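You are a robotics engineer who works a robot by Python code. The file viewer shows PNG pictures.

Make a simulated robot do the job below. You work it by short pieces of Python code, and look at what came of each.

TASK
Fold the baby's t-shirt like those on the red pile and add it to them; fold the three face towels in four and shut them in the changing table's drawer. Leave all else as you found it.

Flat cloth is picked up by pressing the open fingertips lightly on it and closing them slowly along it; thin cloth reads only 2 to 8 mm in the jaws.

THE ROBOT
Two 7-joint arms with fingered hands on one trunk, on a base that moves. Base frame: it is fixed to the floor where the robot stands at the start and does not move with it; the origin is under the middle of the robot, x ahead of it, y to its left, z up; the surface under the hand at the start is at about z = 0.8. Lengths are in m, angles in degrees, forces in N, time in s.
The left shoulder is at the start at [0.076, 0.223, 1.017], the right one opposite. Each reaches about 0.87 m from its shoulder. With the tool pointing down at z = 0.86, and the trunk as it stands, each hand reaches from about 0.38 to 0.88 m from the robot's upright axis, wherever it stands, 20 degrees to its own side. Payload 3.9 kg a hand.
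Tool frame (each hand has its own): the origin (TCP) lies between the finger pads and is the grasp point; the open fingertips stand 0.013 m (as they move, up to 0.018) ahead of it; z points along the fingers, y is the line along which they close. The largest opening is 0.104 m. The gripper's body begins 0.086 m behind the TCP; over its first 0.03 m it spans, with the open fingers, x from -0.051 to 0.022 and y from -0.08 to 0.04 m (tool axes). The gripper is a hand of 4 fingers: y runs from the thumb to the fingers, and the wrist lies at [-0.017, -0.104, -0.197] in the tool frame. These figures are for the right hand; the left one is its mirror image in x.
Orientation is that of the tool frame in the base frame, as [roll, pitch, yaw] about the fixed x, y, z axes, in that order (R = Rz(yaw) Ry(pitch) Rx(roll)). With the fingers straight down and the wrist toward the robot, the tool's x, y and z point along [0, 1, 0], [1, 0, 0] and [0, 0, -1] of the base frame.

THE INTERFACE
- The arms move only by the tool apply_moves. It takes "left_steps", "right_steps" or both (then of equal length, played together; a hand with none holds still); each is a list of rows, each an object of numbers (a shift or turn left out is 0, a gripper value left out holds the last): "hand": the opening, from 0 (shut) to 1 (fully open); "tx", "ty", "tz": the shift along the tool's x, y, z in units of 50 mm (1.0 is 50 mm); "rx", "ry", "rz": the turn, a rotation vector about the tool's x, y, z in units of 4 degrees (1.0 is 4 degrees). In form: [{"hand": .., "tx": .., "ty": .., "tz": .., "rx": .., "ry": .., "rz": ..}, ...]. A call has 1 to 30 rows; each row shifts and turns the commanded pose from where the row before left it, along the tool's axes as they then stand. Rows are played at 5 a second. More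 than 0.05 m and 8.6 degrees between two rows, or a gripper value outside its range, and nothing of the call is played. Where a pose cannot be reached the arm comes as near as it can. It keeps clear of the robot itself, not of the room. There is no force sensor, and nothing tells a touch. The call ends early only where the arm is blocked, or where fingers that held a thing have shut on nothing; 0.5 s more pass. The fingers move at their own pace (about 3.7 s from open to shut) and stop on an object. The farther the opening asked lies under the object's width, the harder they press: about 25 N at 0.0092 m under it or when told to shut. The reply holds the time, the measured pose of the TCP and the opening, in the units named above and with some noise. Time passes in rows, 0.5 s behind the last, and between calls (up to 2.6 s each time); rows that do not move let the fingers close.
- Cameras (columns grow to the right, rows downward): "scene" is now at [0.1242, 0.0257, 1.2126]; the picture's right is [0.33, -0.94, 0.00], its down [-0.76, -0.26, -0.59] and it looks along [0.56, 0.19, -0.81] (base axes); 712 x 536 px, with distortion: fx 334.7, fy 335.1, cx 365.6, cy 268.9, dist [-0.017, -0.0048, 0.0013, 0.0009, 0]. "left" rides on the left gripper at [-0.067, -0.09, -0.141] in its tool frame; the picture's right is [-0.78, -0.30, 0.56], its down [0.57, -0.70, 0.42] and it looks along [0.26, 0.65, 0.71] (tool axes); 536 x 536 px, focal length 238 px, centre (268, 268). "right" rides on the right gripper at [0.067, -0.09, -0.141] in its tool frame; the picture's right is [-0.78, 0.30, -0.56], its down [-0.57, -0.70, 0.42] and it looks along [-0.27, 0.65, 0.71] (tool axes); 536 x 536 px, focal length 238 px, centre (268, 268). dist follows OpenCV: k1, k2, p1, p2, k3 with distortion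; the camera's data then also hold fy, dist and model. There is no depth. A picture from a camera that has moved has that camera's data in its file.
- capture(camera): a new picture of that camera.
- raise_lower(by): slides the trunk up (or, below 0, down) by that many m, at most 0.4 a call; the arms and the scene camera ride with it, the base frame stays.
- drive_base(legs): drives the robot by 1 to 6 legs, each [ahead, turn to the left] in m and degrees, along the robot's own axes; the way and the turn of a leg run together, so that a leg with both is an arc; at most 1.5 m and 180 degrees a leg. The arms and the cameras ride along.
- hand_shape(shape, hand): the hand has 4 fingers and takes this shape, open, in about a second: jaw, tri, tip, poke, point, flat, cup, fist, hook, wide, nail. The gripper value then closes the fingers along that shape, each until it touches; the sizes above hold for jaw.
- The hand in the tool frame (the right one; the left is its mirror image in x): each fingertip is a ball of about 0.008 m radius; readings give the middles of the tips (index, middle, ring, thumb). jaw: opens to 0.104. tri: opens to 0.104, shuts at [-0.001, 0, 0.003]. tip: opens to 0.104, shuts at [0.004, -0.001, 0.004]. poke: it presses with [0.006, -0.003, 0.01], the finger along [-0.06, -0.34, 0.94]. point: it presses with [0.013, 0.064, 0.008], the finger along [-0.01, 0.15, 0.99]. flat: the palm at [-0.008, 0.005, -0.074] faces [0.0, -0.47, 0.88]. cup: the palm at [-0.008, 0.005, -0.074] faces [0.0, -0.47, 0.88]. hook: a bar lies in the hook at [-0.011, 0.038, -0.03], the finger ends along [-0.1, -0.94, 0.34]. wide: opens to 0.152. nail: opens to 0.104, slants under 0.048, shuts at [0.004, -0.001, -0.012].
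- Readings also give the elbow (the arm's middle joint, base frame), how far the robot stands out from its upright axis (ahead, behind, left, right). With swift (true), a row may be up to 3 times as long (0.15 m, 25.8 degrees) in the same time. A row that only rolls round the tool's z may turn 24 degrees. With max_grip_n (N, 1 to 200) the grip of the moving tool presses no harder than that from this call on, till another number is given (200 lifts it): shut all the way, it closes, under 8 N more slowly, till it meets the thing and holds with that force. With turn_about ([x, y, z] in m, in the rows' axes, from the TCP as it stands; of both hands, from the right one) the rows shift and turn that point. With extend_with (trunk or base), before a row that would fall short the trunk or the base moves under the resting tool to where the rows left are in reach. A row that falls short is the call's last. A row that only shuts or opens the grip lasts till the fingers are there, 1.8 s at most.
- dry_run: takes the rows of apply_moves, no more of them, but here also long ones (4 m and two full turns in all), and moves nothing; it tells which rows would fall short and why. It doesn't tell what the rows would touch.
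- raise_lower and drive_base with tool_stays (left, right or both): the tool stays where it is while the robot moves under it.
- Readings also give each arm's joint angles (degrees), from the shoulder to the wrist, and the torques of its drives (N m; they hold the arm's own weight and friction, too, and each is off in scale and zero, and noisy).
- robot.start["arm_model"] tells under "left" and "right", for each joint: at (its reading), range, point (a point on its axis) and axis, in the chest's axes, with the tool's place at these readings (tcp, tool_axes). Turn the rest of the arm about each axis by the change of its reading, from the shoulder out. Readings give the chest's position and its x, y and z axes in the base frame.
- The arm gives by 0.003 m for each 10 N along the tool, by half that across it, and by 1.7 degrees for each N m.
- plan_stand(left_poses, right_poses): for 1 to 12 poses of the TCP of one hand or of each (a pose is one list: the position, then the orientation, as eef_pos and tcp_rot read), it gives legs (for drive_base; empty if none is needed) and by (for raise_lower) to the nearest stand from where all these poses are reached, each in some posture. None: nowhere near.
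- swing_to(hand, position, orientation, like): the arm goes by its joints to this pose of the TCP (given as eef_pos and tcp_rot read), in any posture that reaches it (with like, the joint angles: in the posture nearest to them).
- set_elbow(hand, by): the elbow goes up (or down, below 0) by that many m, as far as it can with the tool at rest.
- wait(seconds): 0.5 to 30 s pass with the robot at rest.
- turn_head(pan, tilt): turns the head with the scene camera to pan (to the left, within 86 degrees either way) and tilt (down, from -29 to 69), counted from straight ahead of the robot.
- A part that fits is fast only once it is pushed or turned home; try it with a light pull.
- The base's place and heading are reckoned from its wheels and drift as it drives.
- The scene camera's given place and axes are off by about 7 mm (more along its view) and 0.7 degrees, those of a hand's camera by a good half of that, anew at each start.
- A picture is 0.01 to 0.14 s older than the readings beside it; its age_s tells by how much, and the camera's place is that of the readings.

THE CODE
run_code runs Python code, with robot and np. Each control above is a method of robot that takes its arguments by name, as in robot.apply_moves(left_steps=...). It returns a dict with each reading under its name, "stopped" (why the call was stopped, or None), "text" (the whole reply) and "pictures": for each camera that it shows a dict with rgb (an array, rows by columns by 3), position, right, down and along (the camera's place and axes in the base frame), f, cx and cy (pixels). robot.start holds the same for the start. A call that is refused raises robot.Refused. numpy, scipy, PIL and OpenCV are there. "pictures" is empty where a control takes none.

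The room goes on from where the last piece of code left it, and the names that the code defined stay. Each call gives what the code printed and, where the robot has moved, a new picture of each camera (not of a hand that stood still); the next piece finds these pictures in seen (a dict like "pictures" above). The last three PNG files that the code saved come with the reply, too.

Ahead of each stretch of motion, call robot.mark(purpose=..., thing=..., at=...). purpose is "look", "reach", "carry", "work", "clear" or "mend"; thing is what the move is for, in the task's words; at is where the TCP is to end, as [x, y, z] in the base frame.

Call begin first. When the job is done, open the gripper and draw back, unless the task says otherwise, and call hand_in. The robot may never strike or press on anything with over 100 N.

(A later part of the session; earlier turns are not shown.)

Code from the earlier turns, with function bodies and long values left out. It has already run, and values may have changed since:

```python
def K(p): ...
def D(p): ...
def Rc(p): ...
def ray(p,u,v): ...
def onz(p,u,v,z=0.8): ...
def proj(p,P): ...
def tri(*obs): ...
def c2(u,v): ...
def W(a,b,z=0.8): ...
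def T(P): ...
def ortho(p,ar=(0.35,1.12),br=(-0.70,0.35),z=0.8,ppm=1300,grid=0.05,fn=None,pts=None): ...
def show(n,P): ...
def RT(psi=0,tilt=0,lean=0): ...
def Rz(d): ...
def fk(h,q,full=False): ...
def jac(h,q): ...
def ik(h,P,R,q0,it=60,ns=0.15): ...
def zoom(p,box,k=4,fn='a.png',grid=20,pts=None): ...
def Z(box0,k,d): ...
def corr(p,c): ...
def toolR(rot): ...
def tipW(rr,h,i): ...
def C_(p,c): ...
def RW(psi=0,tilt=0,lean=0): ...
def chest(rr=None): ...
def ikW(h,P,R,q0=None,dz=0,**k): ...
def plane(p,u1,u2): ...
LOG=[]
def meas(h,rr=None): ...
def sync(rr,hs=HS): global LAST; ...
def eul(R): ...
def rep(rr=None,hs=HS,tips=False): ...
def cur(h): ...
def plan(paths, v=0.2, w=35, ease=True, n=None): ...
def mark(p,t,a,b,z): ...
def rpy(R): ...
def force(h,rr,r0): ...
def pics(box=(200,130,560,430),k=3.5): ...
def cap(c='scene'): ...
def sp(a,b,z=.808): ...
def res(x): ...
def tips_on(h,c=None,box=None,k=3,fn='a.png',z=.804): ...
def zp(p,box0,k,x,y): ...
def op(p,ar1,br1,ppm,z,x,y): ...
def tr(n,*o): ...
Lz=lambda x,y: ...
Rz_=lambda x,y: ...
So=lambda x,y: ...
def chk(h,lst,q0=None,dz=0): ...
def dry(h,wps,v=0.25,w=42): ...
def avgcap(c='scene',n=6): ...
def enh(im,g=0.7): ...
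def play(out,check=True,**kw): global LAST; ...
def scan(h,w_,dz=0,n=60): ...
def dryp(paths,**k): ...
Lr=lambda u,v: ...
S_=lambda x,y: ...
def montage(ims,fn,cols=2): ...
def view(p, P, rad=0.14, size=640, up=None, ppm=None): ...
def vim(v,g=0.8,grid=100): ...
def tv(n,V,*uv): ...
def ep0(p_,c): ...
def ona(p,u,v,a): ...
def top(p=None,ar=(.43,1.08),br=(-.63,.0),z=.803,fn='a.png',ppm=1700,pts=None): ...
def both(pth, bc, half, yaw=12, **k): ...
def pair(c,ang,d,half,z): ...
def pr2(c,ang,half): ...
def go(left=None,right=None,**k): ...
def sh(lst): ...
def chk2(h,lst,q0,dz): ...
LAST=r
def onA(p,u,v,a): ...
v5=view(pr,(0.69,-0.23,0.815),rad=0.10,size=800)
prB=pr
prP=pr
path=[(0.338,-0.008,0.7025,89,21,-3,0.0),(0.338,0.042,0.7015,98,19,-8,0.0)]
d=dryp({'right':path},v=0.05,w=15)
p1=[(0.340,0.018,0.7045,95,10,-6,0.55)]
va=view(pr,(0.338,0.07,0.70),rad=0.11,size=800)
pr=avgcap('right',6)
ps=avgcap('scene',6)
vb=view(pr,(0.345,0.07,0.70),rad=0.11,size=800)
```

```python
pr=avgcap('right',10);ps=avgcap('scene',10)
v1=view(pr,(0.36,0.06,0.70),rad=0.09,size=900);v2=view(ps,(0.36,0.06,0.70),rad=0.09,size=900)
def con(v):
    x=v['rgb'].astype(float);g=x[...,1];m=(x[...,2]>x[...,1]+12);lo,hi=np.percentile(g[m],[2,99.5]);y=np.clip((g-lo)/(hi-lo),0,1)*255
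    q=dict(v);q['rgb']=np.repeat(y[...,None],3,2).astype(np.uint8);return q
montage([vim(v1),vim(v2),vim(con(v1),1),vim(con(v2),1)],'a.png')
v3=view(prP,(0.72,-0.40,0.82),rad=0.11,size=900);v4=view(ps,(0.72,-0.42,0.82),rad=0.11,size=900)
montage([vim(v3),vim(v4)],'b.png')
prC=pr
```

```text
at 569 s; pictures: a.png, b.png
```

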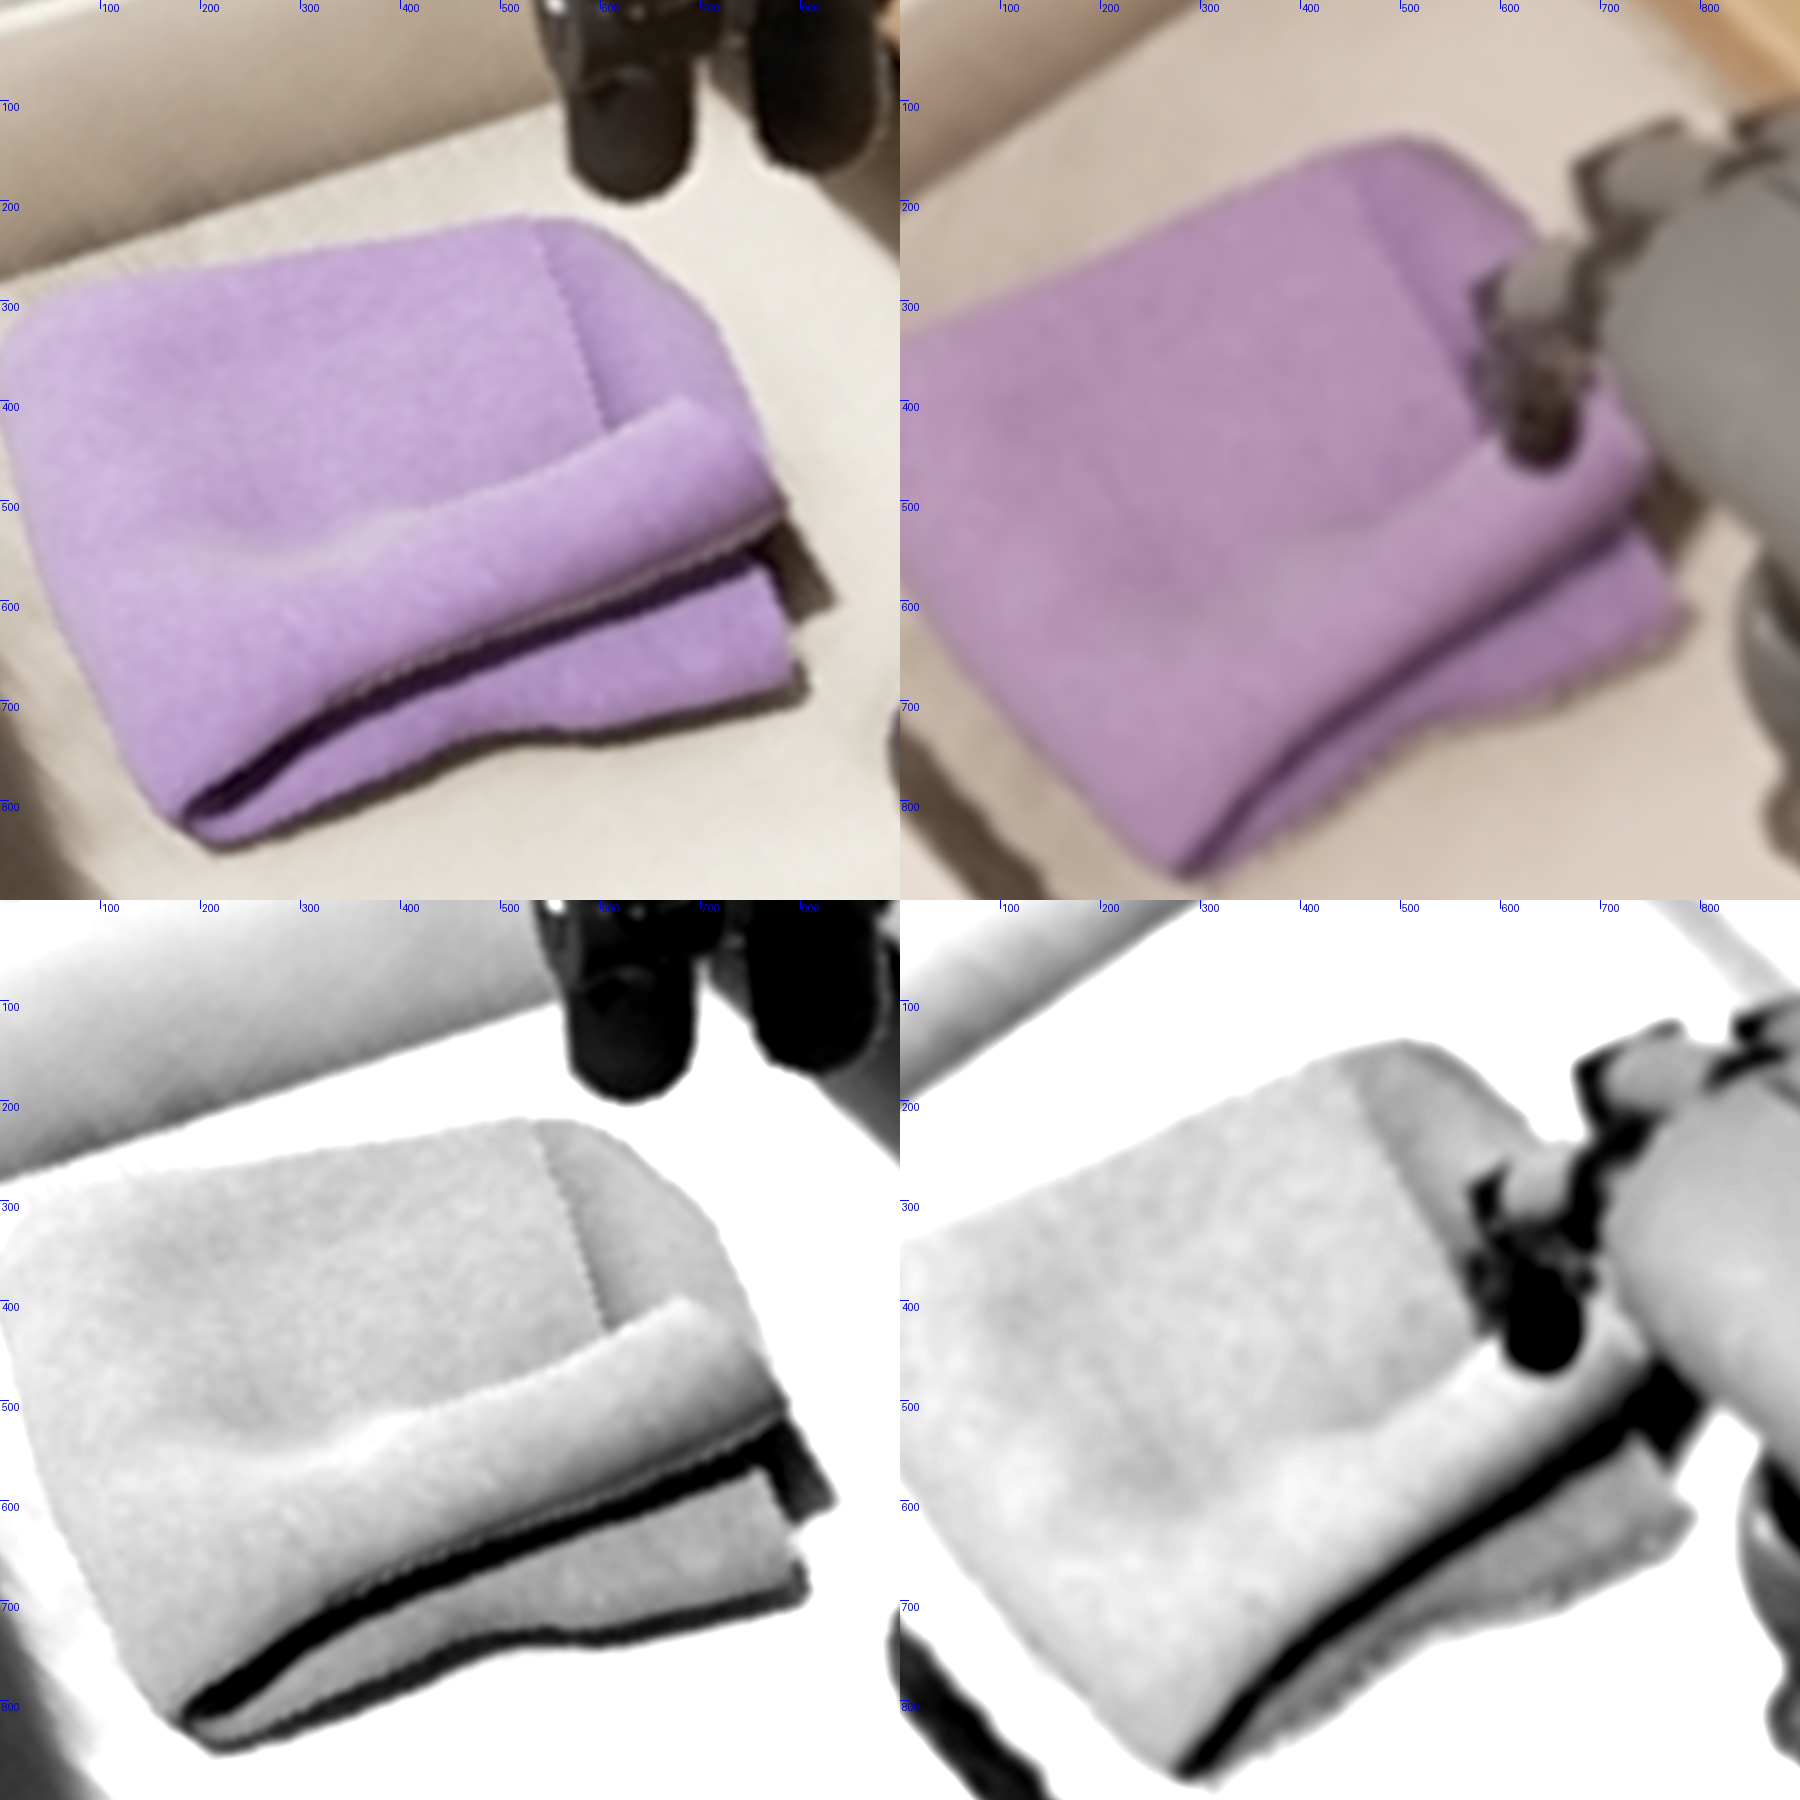

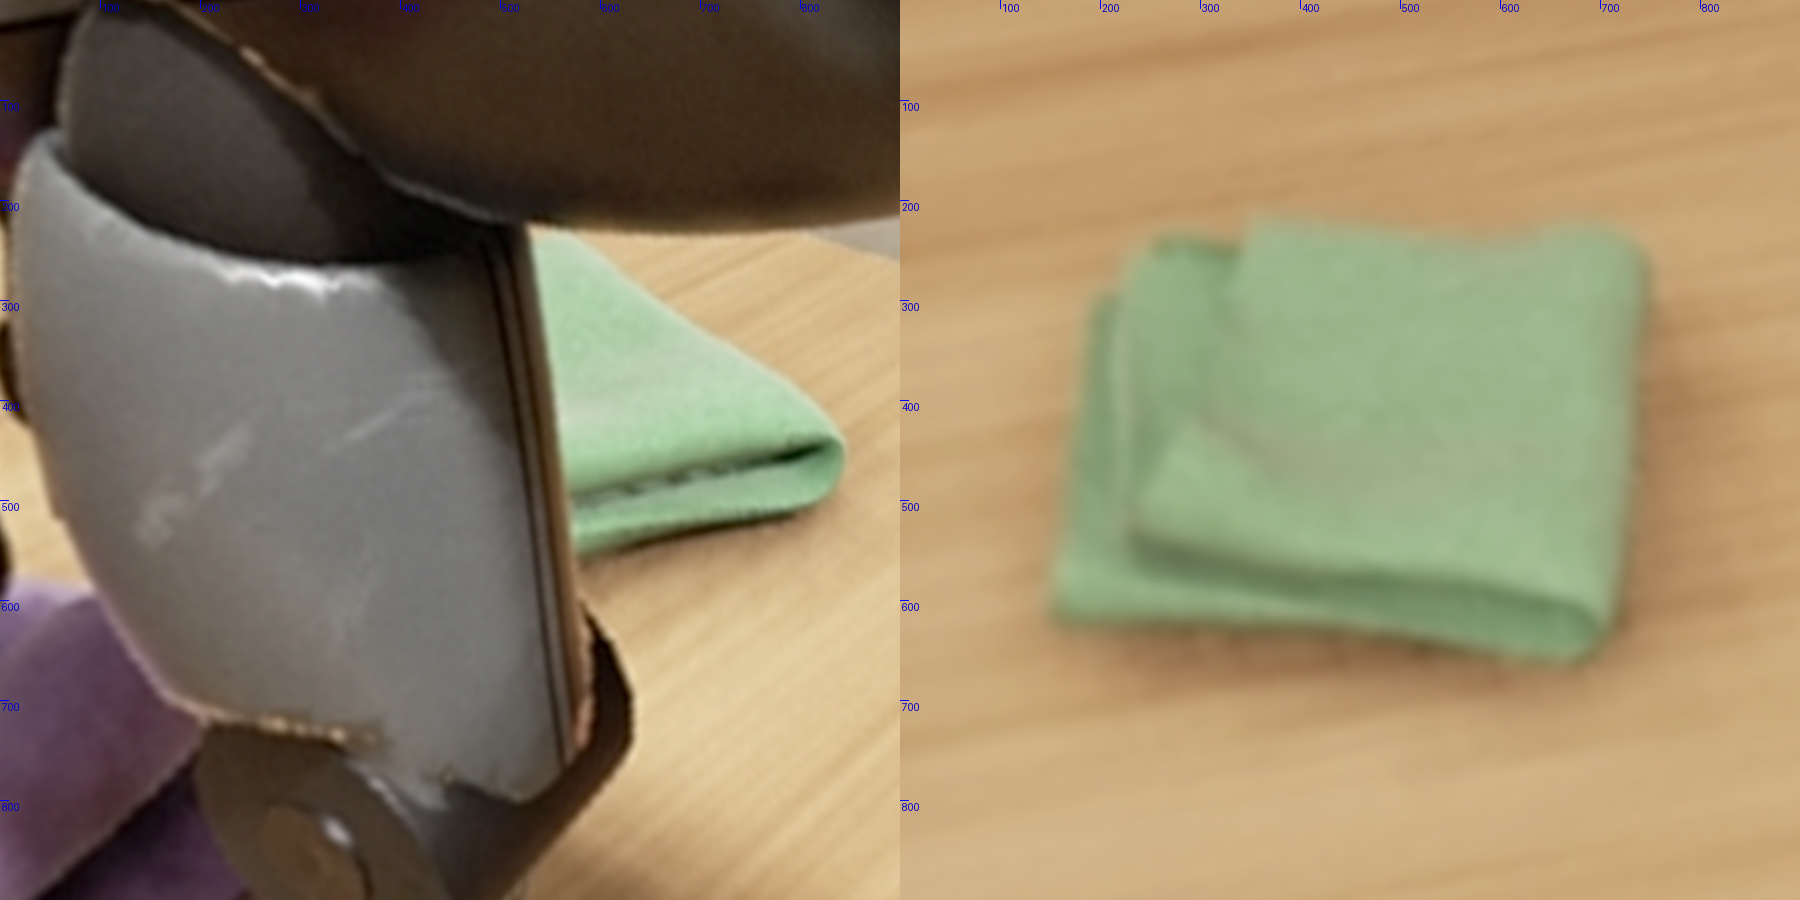

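```python
V=[v1,v2]
tv('L1 corner',V,(535,218),(437,158));tv('roll far end',V,(785,505),(752,465));tv('low far',V,(793,670),(790,615));tv('near R corner',V,(185,820),(285,875));tv('roll top mid',V,(500,480),(480,525))
vv=[view(p_,(0.36,0.06,0.70),rad=0.09,size=900) for p_ in (va,)]
rr=LOG[-2];print(rr['time_s'],rr['pictures'].keys())
pp=C_(rr['pictures']['right'],'right');v5=view(pp,(0.36,0.06,0.70),rad=0.09,size=900);vim(v5).save('a.png')
```

```text
L1 corner [0.4055 0.1123 0.7027] [0.0034 0.0034]
roll far end [0.4029 0.0134 0.708 ] [0.0033 0.0033]
low far [ 0.3921 -0.0099  0.6911] [0.0025 0.0025]
near R corner [0.2833 0.0194 0.6767] [0.0014 0.0014]
roll top mid [0.3525 0.0359 0.7166] [0.0048 0.0048]
566.9 dict_keys([])
Traceback (most recent call last):
  File "code206", line 5, in <module>
    pp=C_(rr['pictures']['right'],'right');v5=view(pp,(0.36,0.06,0.70),rad=0.09,size=900);vim(v5).save('a.png')
          ~~~~~~~~~~~~~~^^^^^^^^^
KeyError: 'right'
at 569 s; pictures: none, as the robot has not moved
```

```python
psG=ps
mark('reach','green face towel',0.64,-0.393,0.885)
path=[(0.38,-0.14,0.885,48,12,0,0.6),(0.52,-0.30,0.905,5,13,0,0.6),(0.64,-0.393,0.885,-18,13,0,0.6)]
go(right=path,v=0.22,w=42)
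rep(hs=['right'])
pr=avgcap('right',6);prG=pr
v1=view(pr,(0.72,-0.42,0.82),rad=0.11,size=900);v2=view(psG,(0.72,-0.42,0.82),rad=0.11,size=900)
montage([vim(v1),vim(v2)],'a.png')
montage([enh(ortho(pr,ar=(.6,.86),br=(-.55,-.29),z=.808,ppm=3000),.8),enh(ortho(psG,ar=(.6,.86),br=(-.55,-.29),z=.808,ppm=3000),.8)],'b.png')
```

```text
r t572.0 [ 0.638  -0.391   0.8892] [-18.   13.2   0.3] err [-2.   2.   4.2] w 0.0621 q [ 47  37 -69  88   7 -71  92] tau [20.48, 3.28, 11.8, 4.11, -1.85, -0.14, 0.22] elb [ 0.26 -0.62  1.1 ]
at 572 s; pictures: scene, right, a.png, b.png
```

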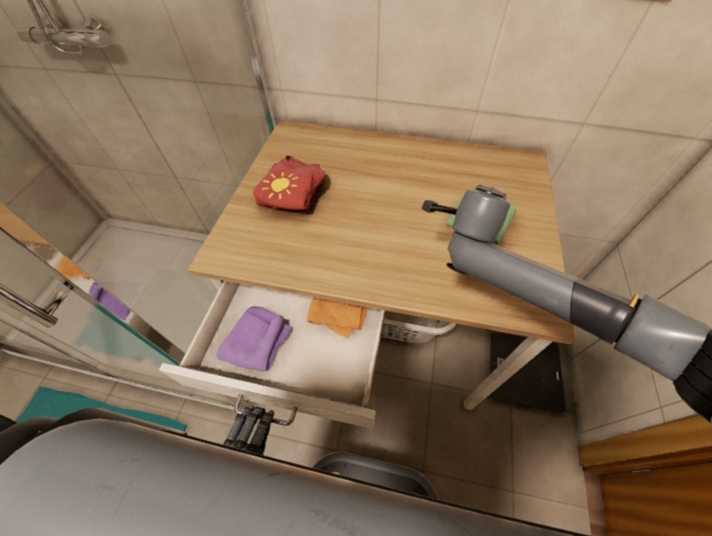

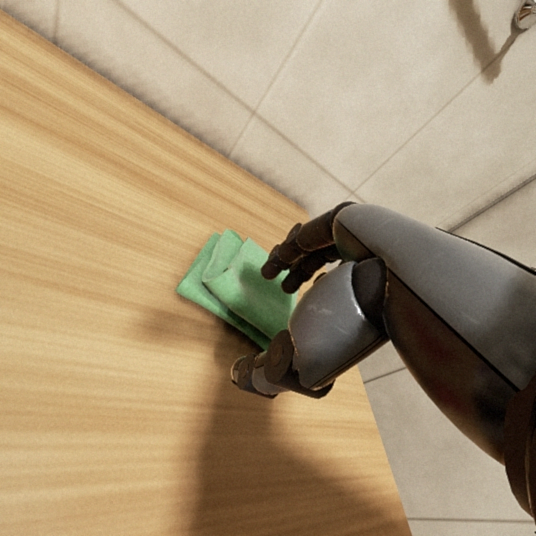

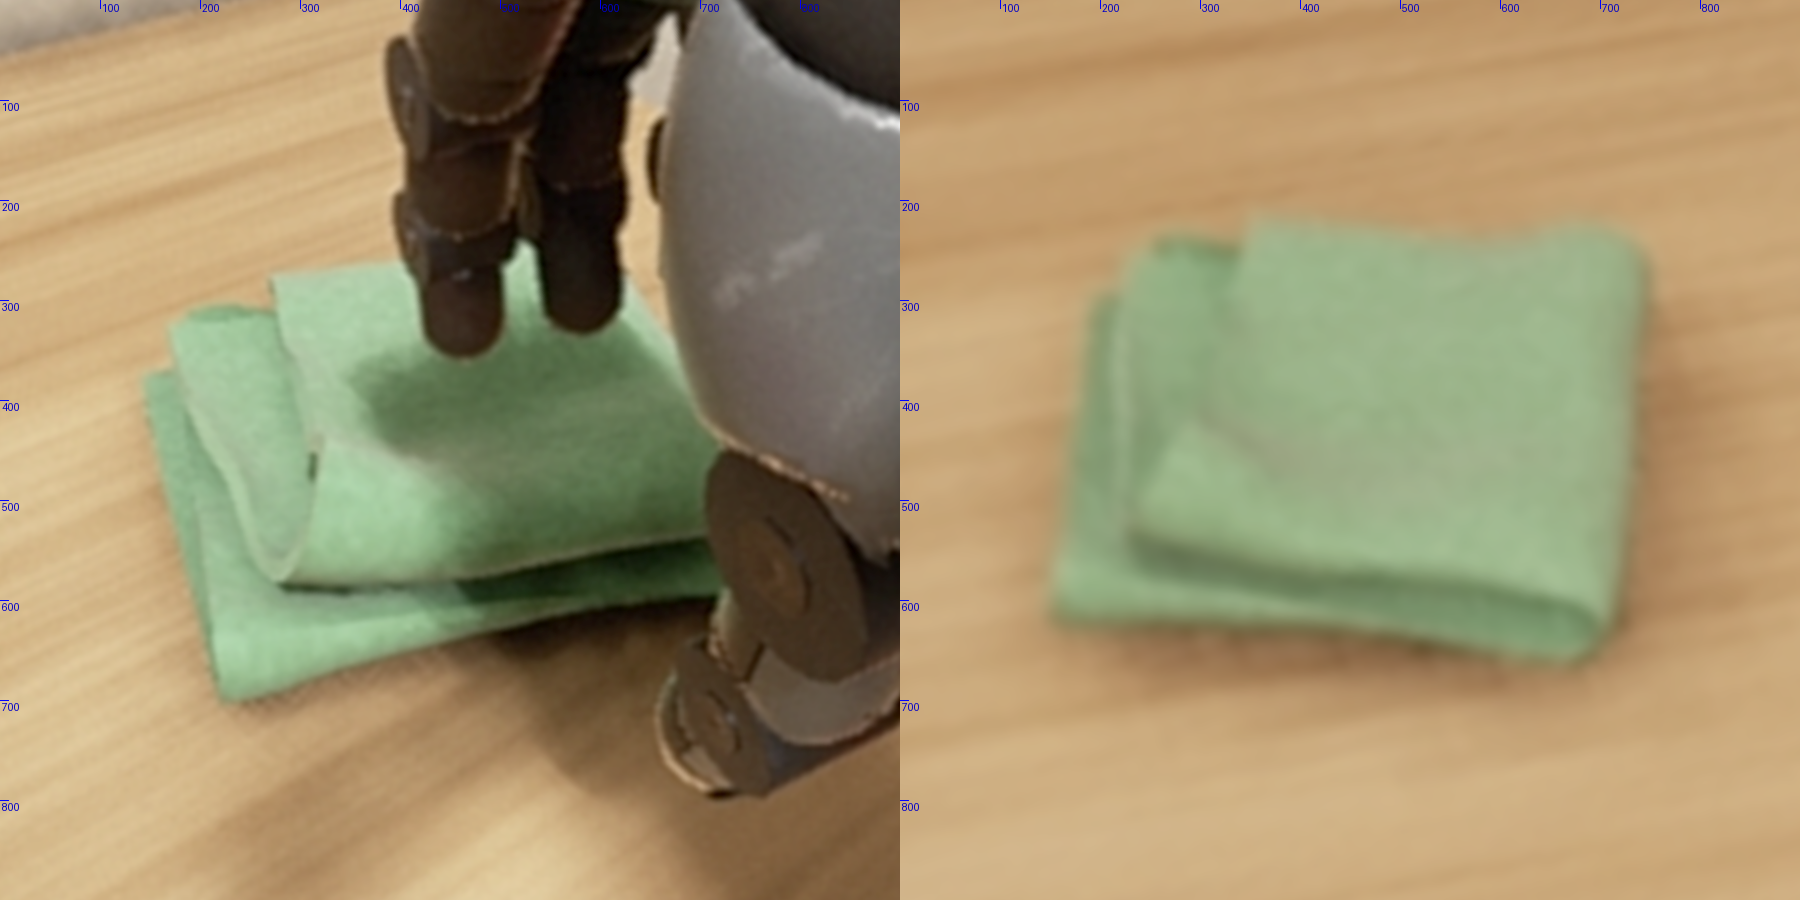

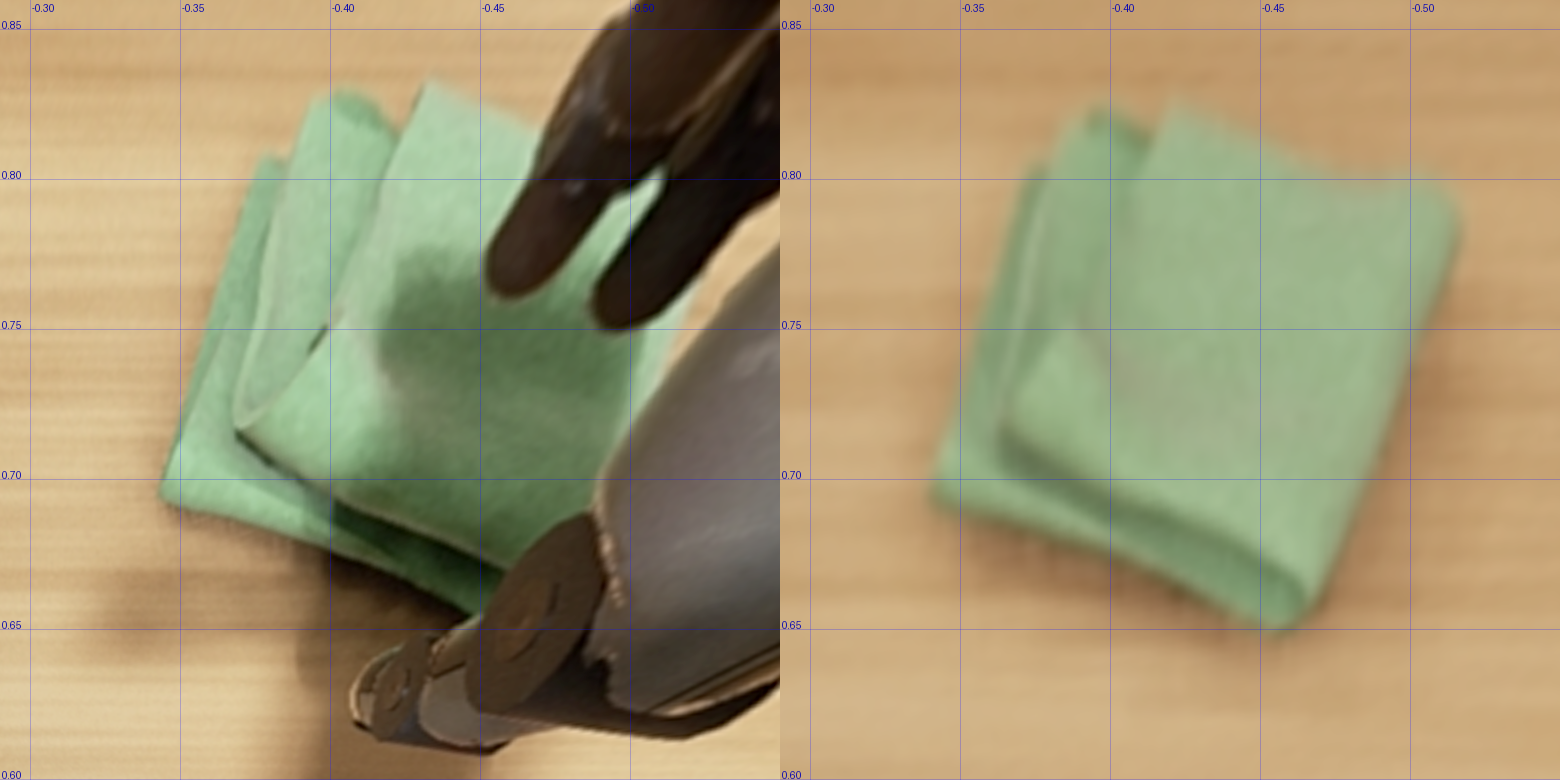

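```python
V=[v1,v2]
c1=tv('L1',V,(270,273),(350,215));c2=tv('L2',V,(168,325),(228,255));c4=tv('L4',V,(143,374),(192,300));tv('top NL',V,(275,580),(228,530));tv('low NL',V,(218,690),(153,610))
print(np.linalg.norm(c1-c4),np.linalg.norm(c1[:2]-c4[:2]))
```

```text
L1 [ 0.7935 -0.413   0.8361] [0.0003 0.0003]
L2 [ 0.7857 -0.3794  0.8369] [0. 0.]
L4 [ 0.7787 -0.3682  0.8304] [0.0002 0.0002]
top NL [ 0.7001 -0.3607  0.8276] [0.0007 0.0007]
low NL [ 0.6921 -0.3409  0.814 ] [0.0012 0.0012]
0.047495030434224934 0.047149652382334706
at 572 s; pictures: none, as the robot has not moved
```

```python
q0=np.array(LAST['right_joint angles'],float)
for psi,le in((70,-15),(70,-25),(55,-15),(55,-22)):
    chk('right',[(0.70,-0.40,0.88,25,5,le/2),(0.755,-0.403,0.828,psi,-3,le),(0.762,-0.385,0.85,psi,-3,le),(0.715,-0.465,0.815,72,12,le)],q0=q0)
    dryp({'right':[(0.70,-0.40,0.89,25,5,le/2),(0.755,-0.403,0.86,psi,-3,le),(0.755,-0.403,0.828,psi,-3,le),(0.762,-0.385,0.85,psi,-3,le)]})
v3=view(prB,(0.73,-0.40,0.815),rad=0.09,size=900);v4=view(C_(prG,'right') if False else prG,(0.76,-0.39,0.82),rad=0.06,size=900)
montage([vim(v3),vim(v4)],'a.png')
```

```text
r (0.7, -0.4, 0.88, 25, 5, -7.5) [ 58.  39. -73.  72.  42. -37.  36.] 0.0 62 elb [ 0.29 -0.61  1.15] wr [ 0.59 -0.44  1.07]
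r (0.755, -0.403, 0.828, 70, -3, -15) [ 70.   9. -53.   9.  96. -45. -81.] 0.047 7 elb [ 0.32 -0.45  1.17] wr [ 0.64 -0.47  1.02]
r (0.762, -0.385, 0.85, 70, -3, -15) [ 73.   8. -54.   9.  95. -46. -78.] 0.047 7 elb [ 0.33 -0.44  1.18] wr [ 0.65 -0.46  1.04]
r (0.715, -0.465, 0.815, 72, 12, -15) [ 56.  21. -24.  25.  90. -53. -95.] 0.016 23 elb [ 0.3  -0.54  1.13] wr [ 0.62 -0.58  0.99]
17 right hand would fall short: row 13, 14, 15, 16 (row 13: the arm is stretched; short by 0.006 m and 4.0 degrees; the last pose is in reach with the trunk moved by -0.15 m; with extend_with the robot looks for a place from which th
r (0.7, -0.4, 0.88, 25, 5, -12.5) [ 57.  38. -73.  72.  34. -40.  39.] 0.0 61 elb [ 0.29 -0.61  1.15] wr [ 0.58 -0.43  1.07]
r (0.755, -0.403, 0.828, 70, -3, -25) [ 66.  13. -57.  21.  90. -36. -77.] 0.014 19 elb [ 0.32 -0.48  1.15] wr [ 0.65 -0.47  1.02]
r (0.762, -0.385, 0.85, 70, -3, -25) [ 69.  13. -59.  21.  90. -37. -73.] 0.013 19 elb [ 0.32 -0.47  1.16] wr [ 0.65 -0.45  1.04]
r (0.715, -0.465, 0.815, 72, 12, -25) [ 47.  26. -30.  42.  91. -43. -92.] 0.0 40 elb [ 0.28 -0.57  1.1 ] wr [ 0.61 -0.58  0.97]
17 right hand would fall short: row 16 (row 16: the arm is stretched; short by 0.013 m and 0.0 degrees; the last pose is in reach with the trunk moved by -0.05 m; with extend_with the robot looks for a place from which the rows are i
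r (0.7, -0.4, 0.88, 25, 5, -7.5) [ 58.  39. -73.  72.  42. -37.  36.] 0.0 62 elb [ 0.29 -0.61  1.15] wr [ 0.59 -0.44  1.07]
r (0.755, -0.403, 0.828, 55, -3, -15) [ 66.  18. -71.  31.  90. -35. -45.] 0.029 29 elb [ 0.32 -0.5   1.15] wr [ 0.65 -0.46  1.02]
r (0.762, -0.385, 0.85, 55, -3, -15) [ 68.  18. -72.  31.  90. -36. -42.] 0.029 29 elb [ 0.32 -0.5   1.16] wr [ 0.65 -0.44  1.04]
r (0.715, -0.465, 0.815, 72, 12, -15) [  60.   19.  -23.   16.   91.  -54. -100.] 0.016 14 elb [ 0.32 -0.53  1.15] wr [ 0.62 -0.58  0.99]
15 right hand would fall short: row 13, 14 (row 13: the arm is stretched; short by 0.014 m and 1.0 degrees; the last pose is in reach with the trunk moved by -0.1 m; with extend_with the robot looks for a place from which the rows ar
r (0.7, -0.4, 0.88, 25, 5, -11.0) [ 58.  38. -73.  72.  37. -39.  38.] 0.0 61 elb [ 0.29 -0.61  1.15] wr [ 0.58 -0.43  1.07]
r (0.755, -0.403, 0.828, 55, -3, -22) [ 68.  12. -72.  21.  88. -30. -48.] 0.007 19 elb [ 0.32 -0.47  1.15] wr [ 0.65 -0.45  1.02]
r (0.762, -0.385, 0.85, 55, -3, -22) [ 71.  11. -73.  21.  88. -31. -45.] 0.007 19 elb [ 0.32 -0.46  1.16] wr [ 0.65 -0.43  1.04]
r (0.715, -0.465, 0.815, 72, 12, -22) [ 51.  24. -28.  34.  93. -47. -95.] 0.0 32 elb [ 0.29 -0.56  1.11] wr [ 0.62 -0.58  0.98]
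15 right hand would fall short: row 14 (row 14: the arm is stretched; short by 0.006 m and 0.0 degrees; the last pose is in reach with the trunk moved by -0.05 m; with extend_with the robot looks for a place from which the rows are i
at 572 s; pictures: scene, a.png
```

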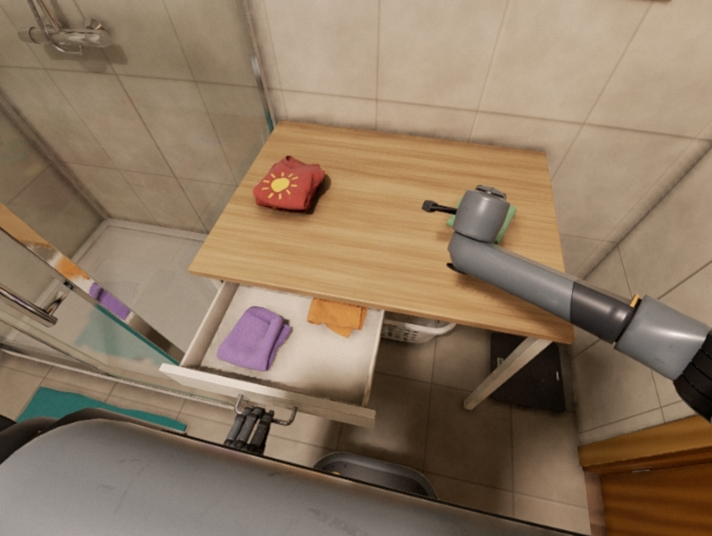

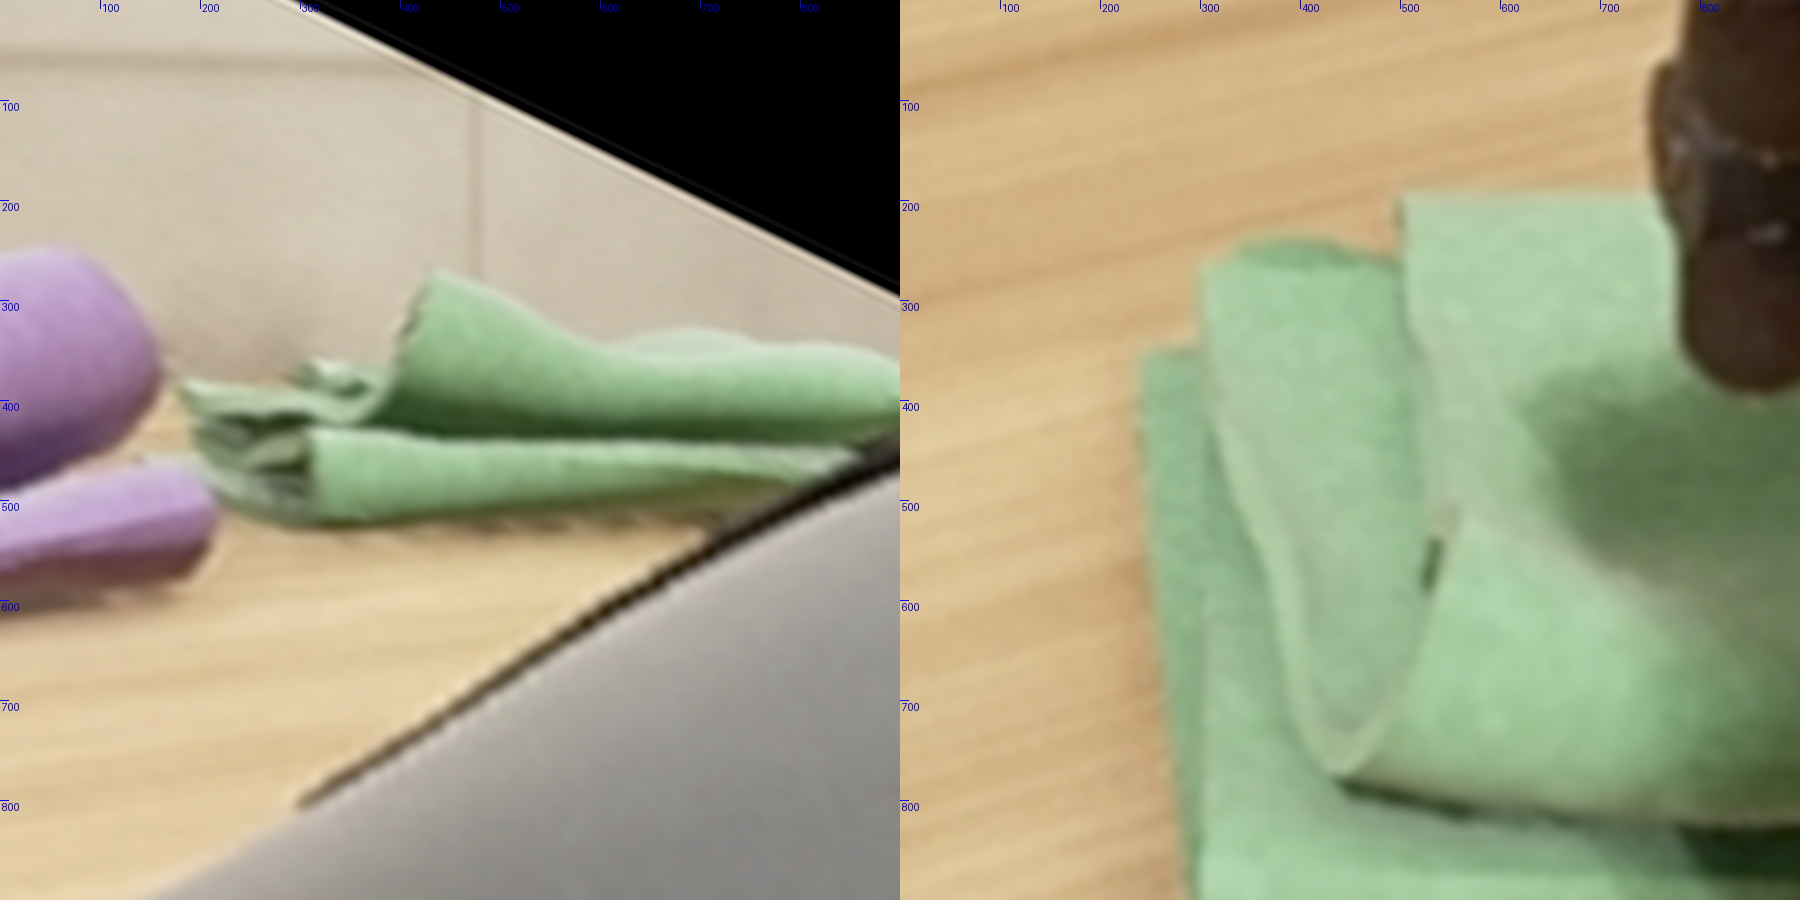

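```python
v4=view(prG,(0.72,-0.42,0.82),rad=0.11,size=900)
V=[v4,v2,v3];c1=tv('L1',V,(270,273),(350,215),(300,362));c2=tv('L2',V,(168,325),(228,255),(178,382));c4=tv('L4',V,(143,374),(192,300),(130,460))
mark('reach','green face towel',0.735,-0.436,0.821)
go(right=[(0.71,-0.424,0.872,-18,6,0,0.48),(0.735,-0.436,0.848,-18,2,0,0.42),(0.735,-0.436,0.821,-18,1,0,0.42)],v=0.11)
rep(hs=['right'],tips=True)
```

```text
L1 [ 0.8023 -0.4159  0.8292] [0.0016 0.0012 0.0006]
L2 [ 0.7998 -0.3827  0.8259] [0.002  0.0014 0.001 ]
L4 [ 0.8046 -0.3739  0.8093] [0.003  0.0023 0.0013]
r t574.0 [ 0.7331 -0.4334  0.8275] [-18.1   1.4   0.4] err [-1.9  2.6  6.5] w 0.0429 q [ 59  19 -69  39  32 -47  70] tau [22.82, 2.11, 6.05, 2.01, -0.89, 0.09, 0.17] elb [ 0.3  -0.52  1.12]
   tips [[0.0091, 0.0289, 0.003], [-0.011, 0.0295, 0.0038], [-0.0321, 0.0299, 0.001], [0.0006, -0.0291, 0.0026]]
at 574 s; pictures: scene, right
```

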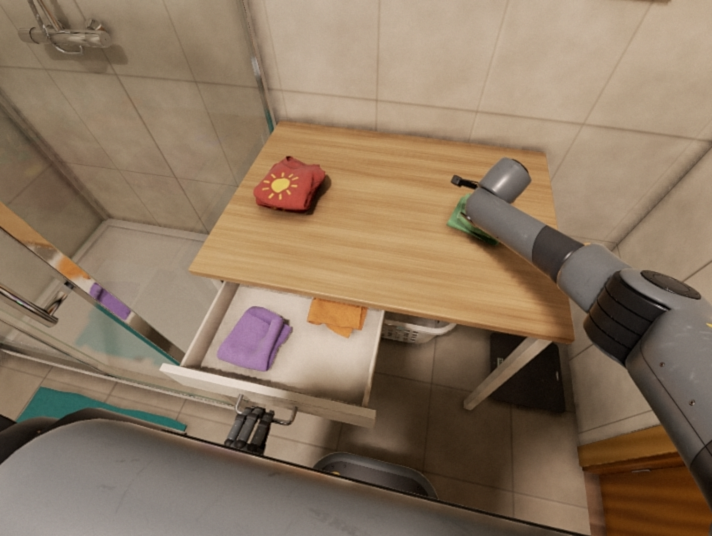

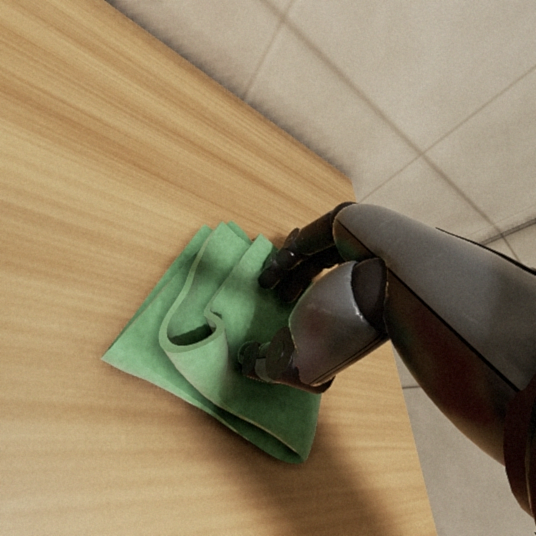

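```python
mark('carry','green face towel',0.59,-0.39,0.8215)
go(right=[(0.59,-0.39,0.8215,-12,1,0,0.42)],v=0.1)
rep(hs=['right'])
pr=avgcap('right',5);prH=pr
mark('reach','green face towel',0.61,-0.365,0.875)
go(right=[(0.59,-0.39,0.858,-8,1,0,0.44),(0.60,-0.378,0.885,30,0,-3,0.45),(0.608,-0.365,0.878,76,-2,-6,0.45)],v=0.12,w=42)
rep(hs=['right'])
pr=avgcap('right',6);ps=avgcap('scene',4);prI=pr
v1=view(prH,(0.595,-0.37,0.82),rad=0.10,size=900);v2=view(pr,(0.595,-0.37,0.82),rad=0.10,size=900)
montage([vim(v1),vim(v2)],'a.png')
montage([enh(ortho(prH,ar=(.48,.72),br=(-.5,-.26),z=.818,ppm=3200),.8),enh(ortho(pr,ar=(.48,.72),br=(-.5,-.26),z=.818,ppm=3200),.8)],'b.png')
```

```text
r t576.3 [ 0.5894 -0.387   0.8267] [-12.2   1.3   0. ] err [-0.6  3.   5.2] w 0.0453 q [ 43  38 -69  89  16 -66  85] tau [16.46, 2.0, 9.68, 4.13, -0.88, -0.11, 0.13] elb [ 0.24 -0.63  1.09]
r t579.8 [ 0.6061 -0.3626  0.8816] [76.  -1.9 -6.1] err [-1.9  2.4  3.6] w 0.045 q [ 63  46 -73  81  95 -44 -40] tau [24.81, 4.26, 13.39, 1.68, -0.8, 0.38, 0.17] elb [ 0.29 -0.64  1.19]
at 580 s; pictures: scene, right, a.png, b.png
```

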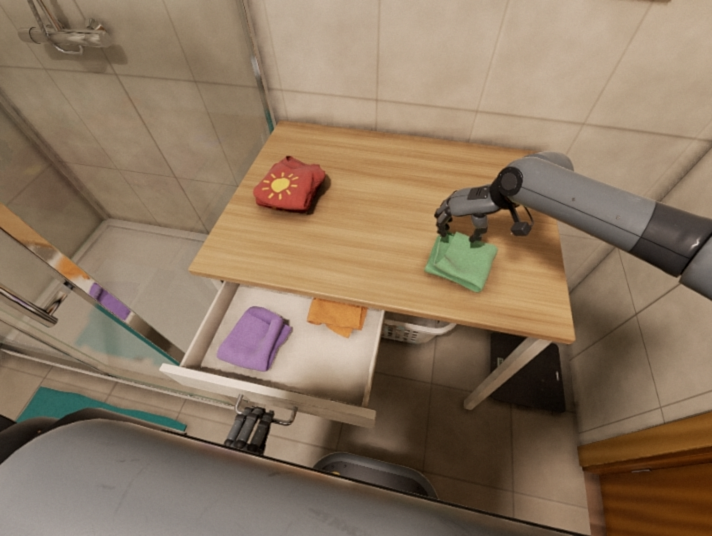

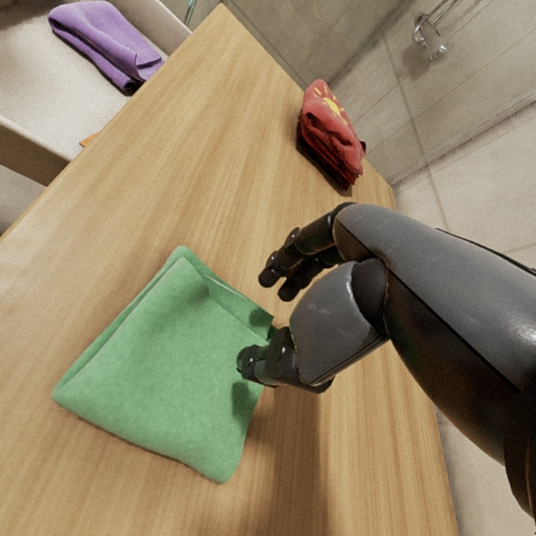

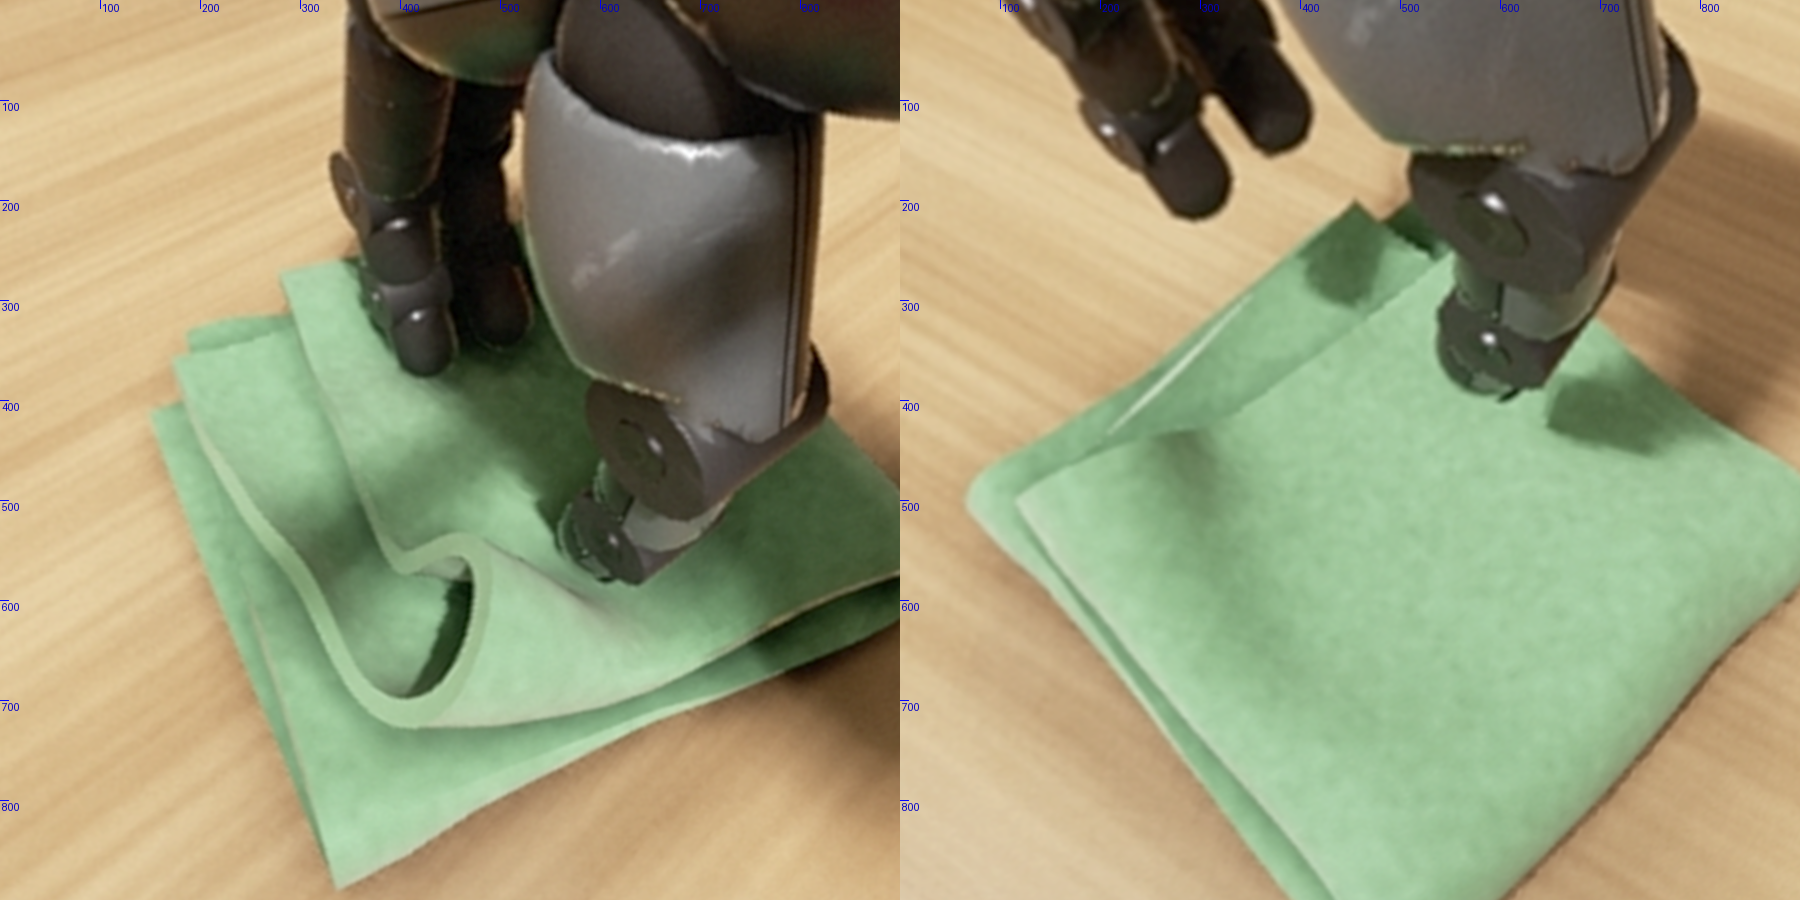

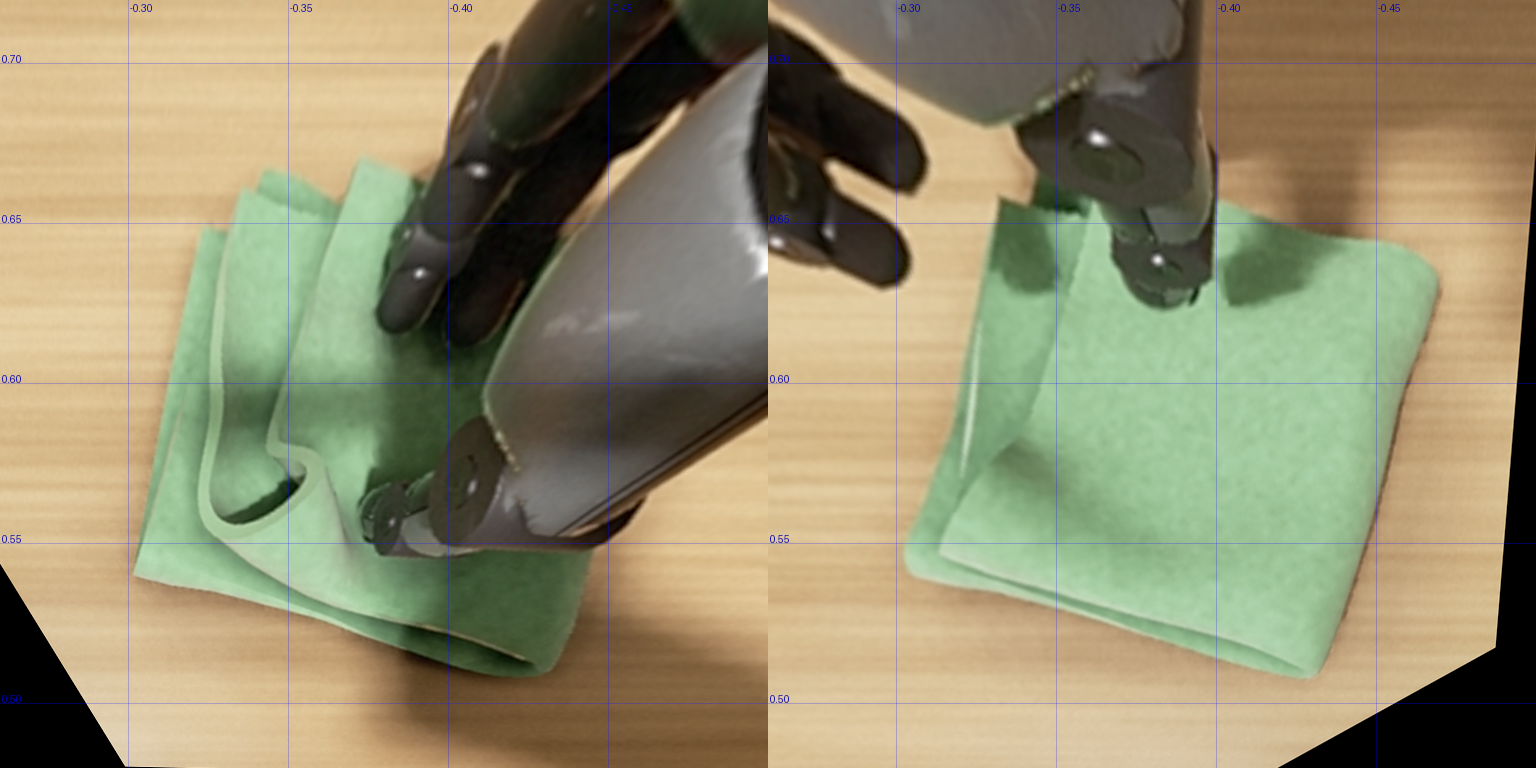

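```python
mark('work','green face towel',0.630,-0.364,0.8225)
go(right=[(0.628,-0.364,0.852,75,2,-3,0.38),(0.630,-0.364,0.8225,75,2,-3,0.37)],v=0.07)
rep(hs=['right'],tips=True)
print([T(tipW(LAST,'right',i)).round(4) for i in range(4)])
pr=avgcap('right',5);ps=avgcap('scene',5)
v1=view(pr,(0.62,-0.36,0.82),rad=0.08,size=900);v2=view(ps,(0.62,-0.36,0.82),rad=0.09,size=900)
montage([vim(v1),vim(v2)],'a.png')
```

```text
r t581.4 [ 0.6275 -0.3617  0.8277] [75.   2.1 -3.3] err [-2.5  2.3  5.2] w 0.0384 q [ 59  35 -68  61 104 -45 -56] tau [24.17, 3.46, 10.34, 1.81, -0.46, 0.17, 0.11] elb [ 0.3  -0.59  1.15]
   tips [[0.0093, 0.0269, 0.0038], [-0.0112, 0.0268, 0.0039], [-0.0323, 0.0275, 0.0009], [-0.0001, -0.028, 0.0019]]
[array([ 0.6258, -0.3333,  0.8244]), array([ 0.6455, -0.3387,  0.8254]), array([ 0.6658, -0.3436,  0.8297]), array([ 0.6205, -0.3887,  0.8248])]
at 581 s; pictures: scene, right, a.png
```

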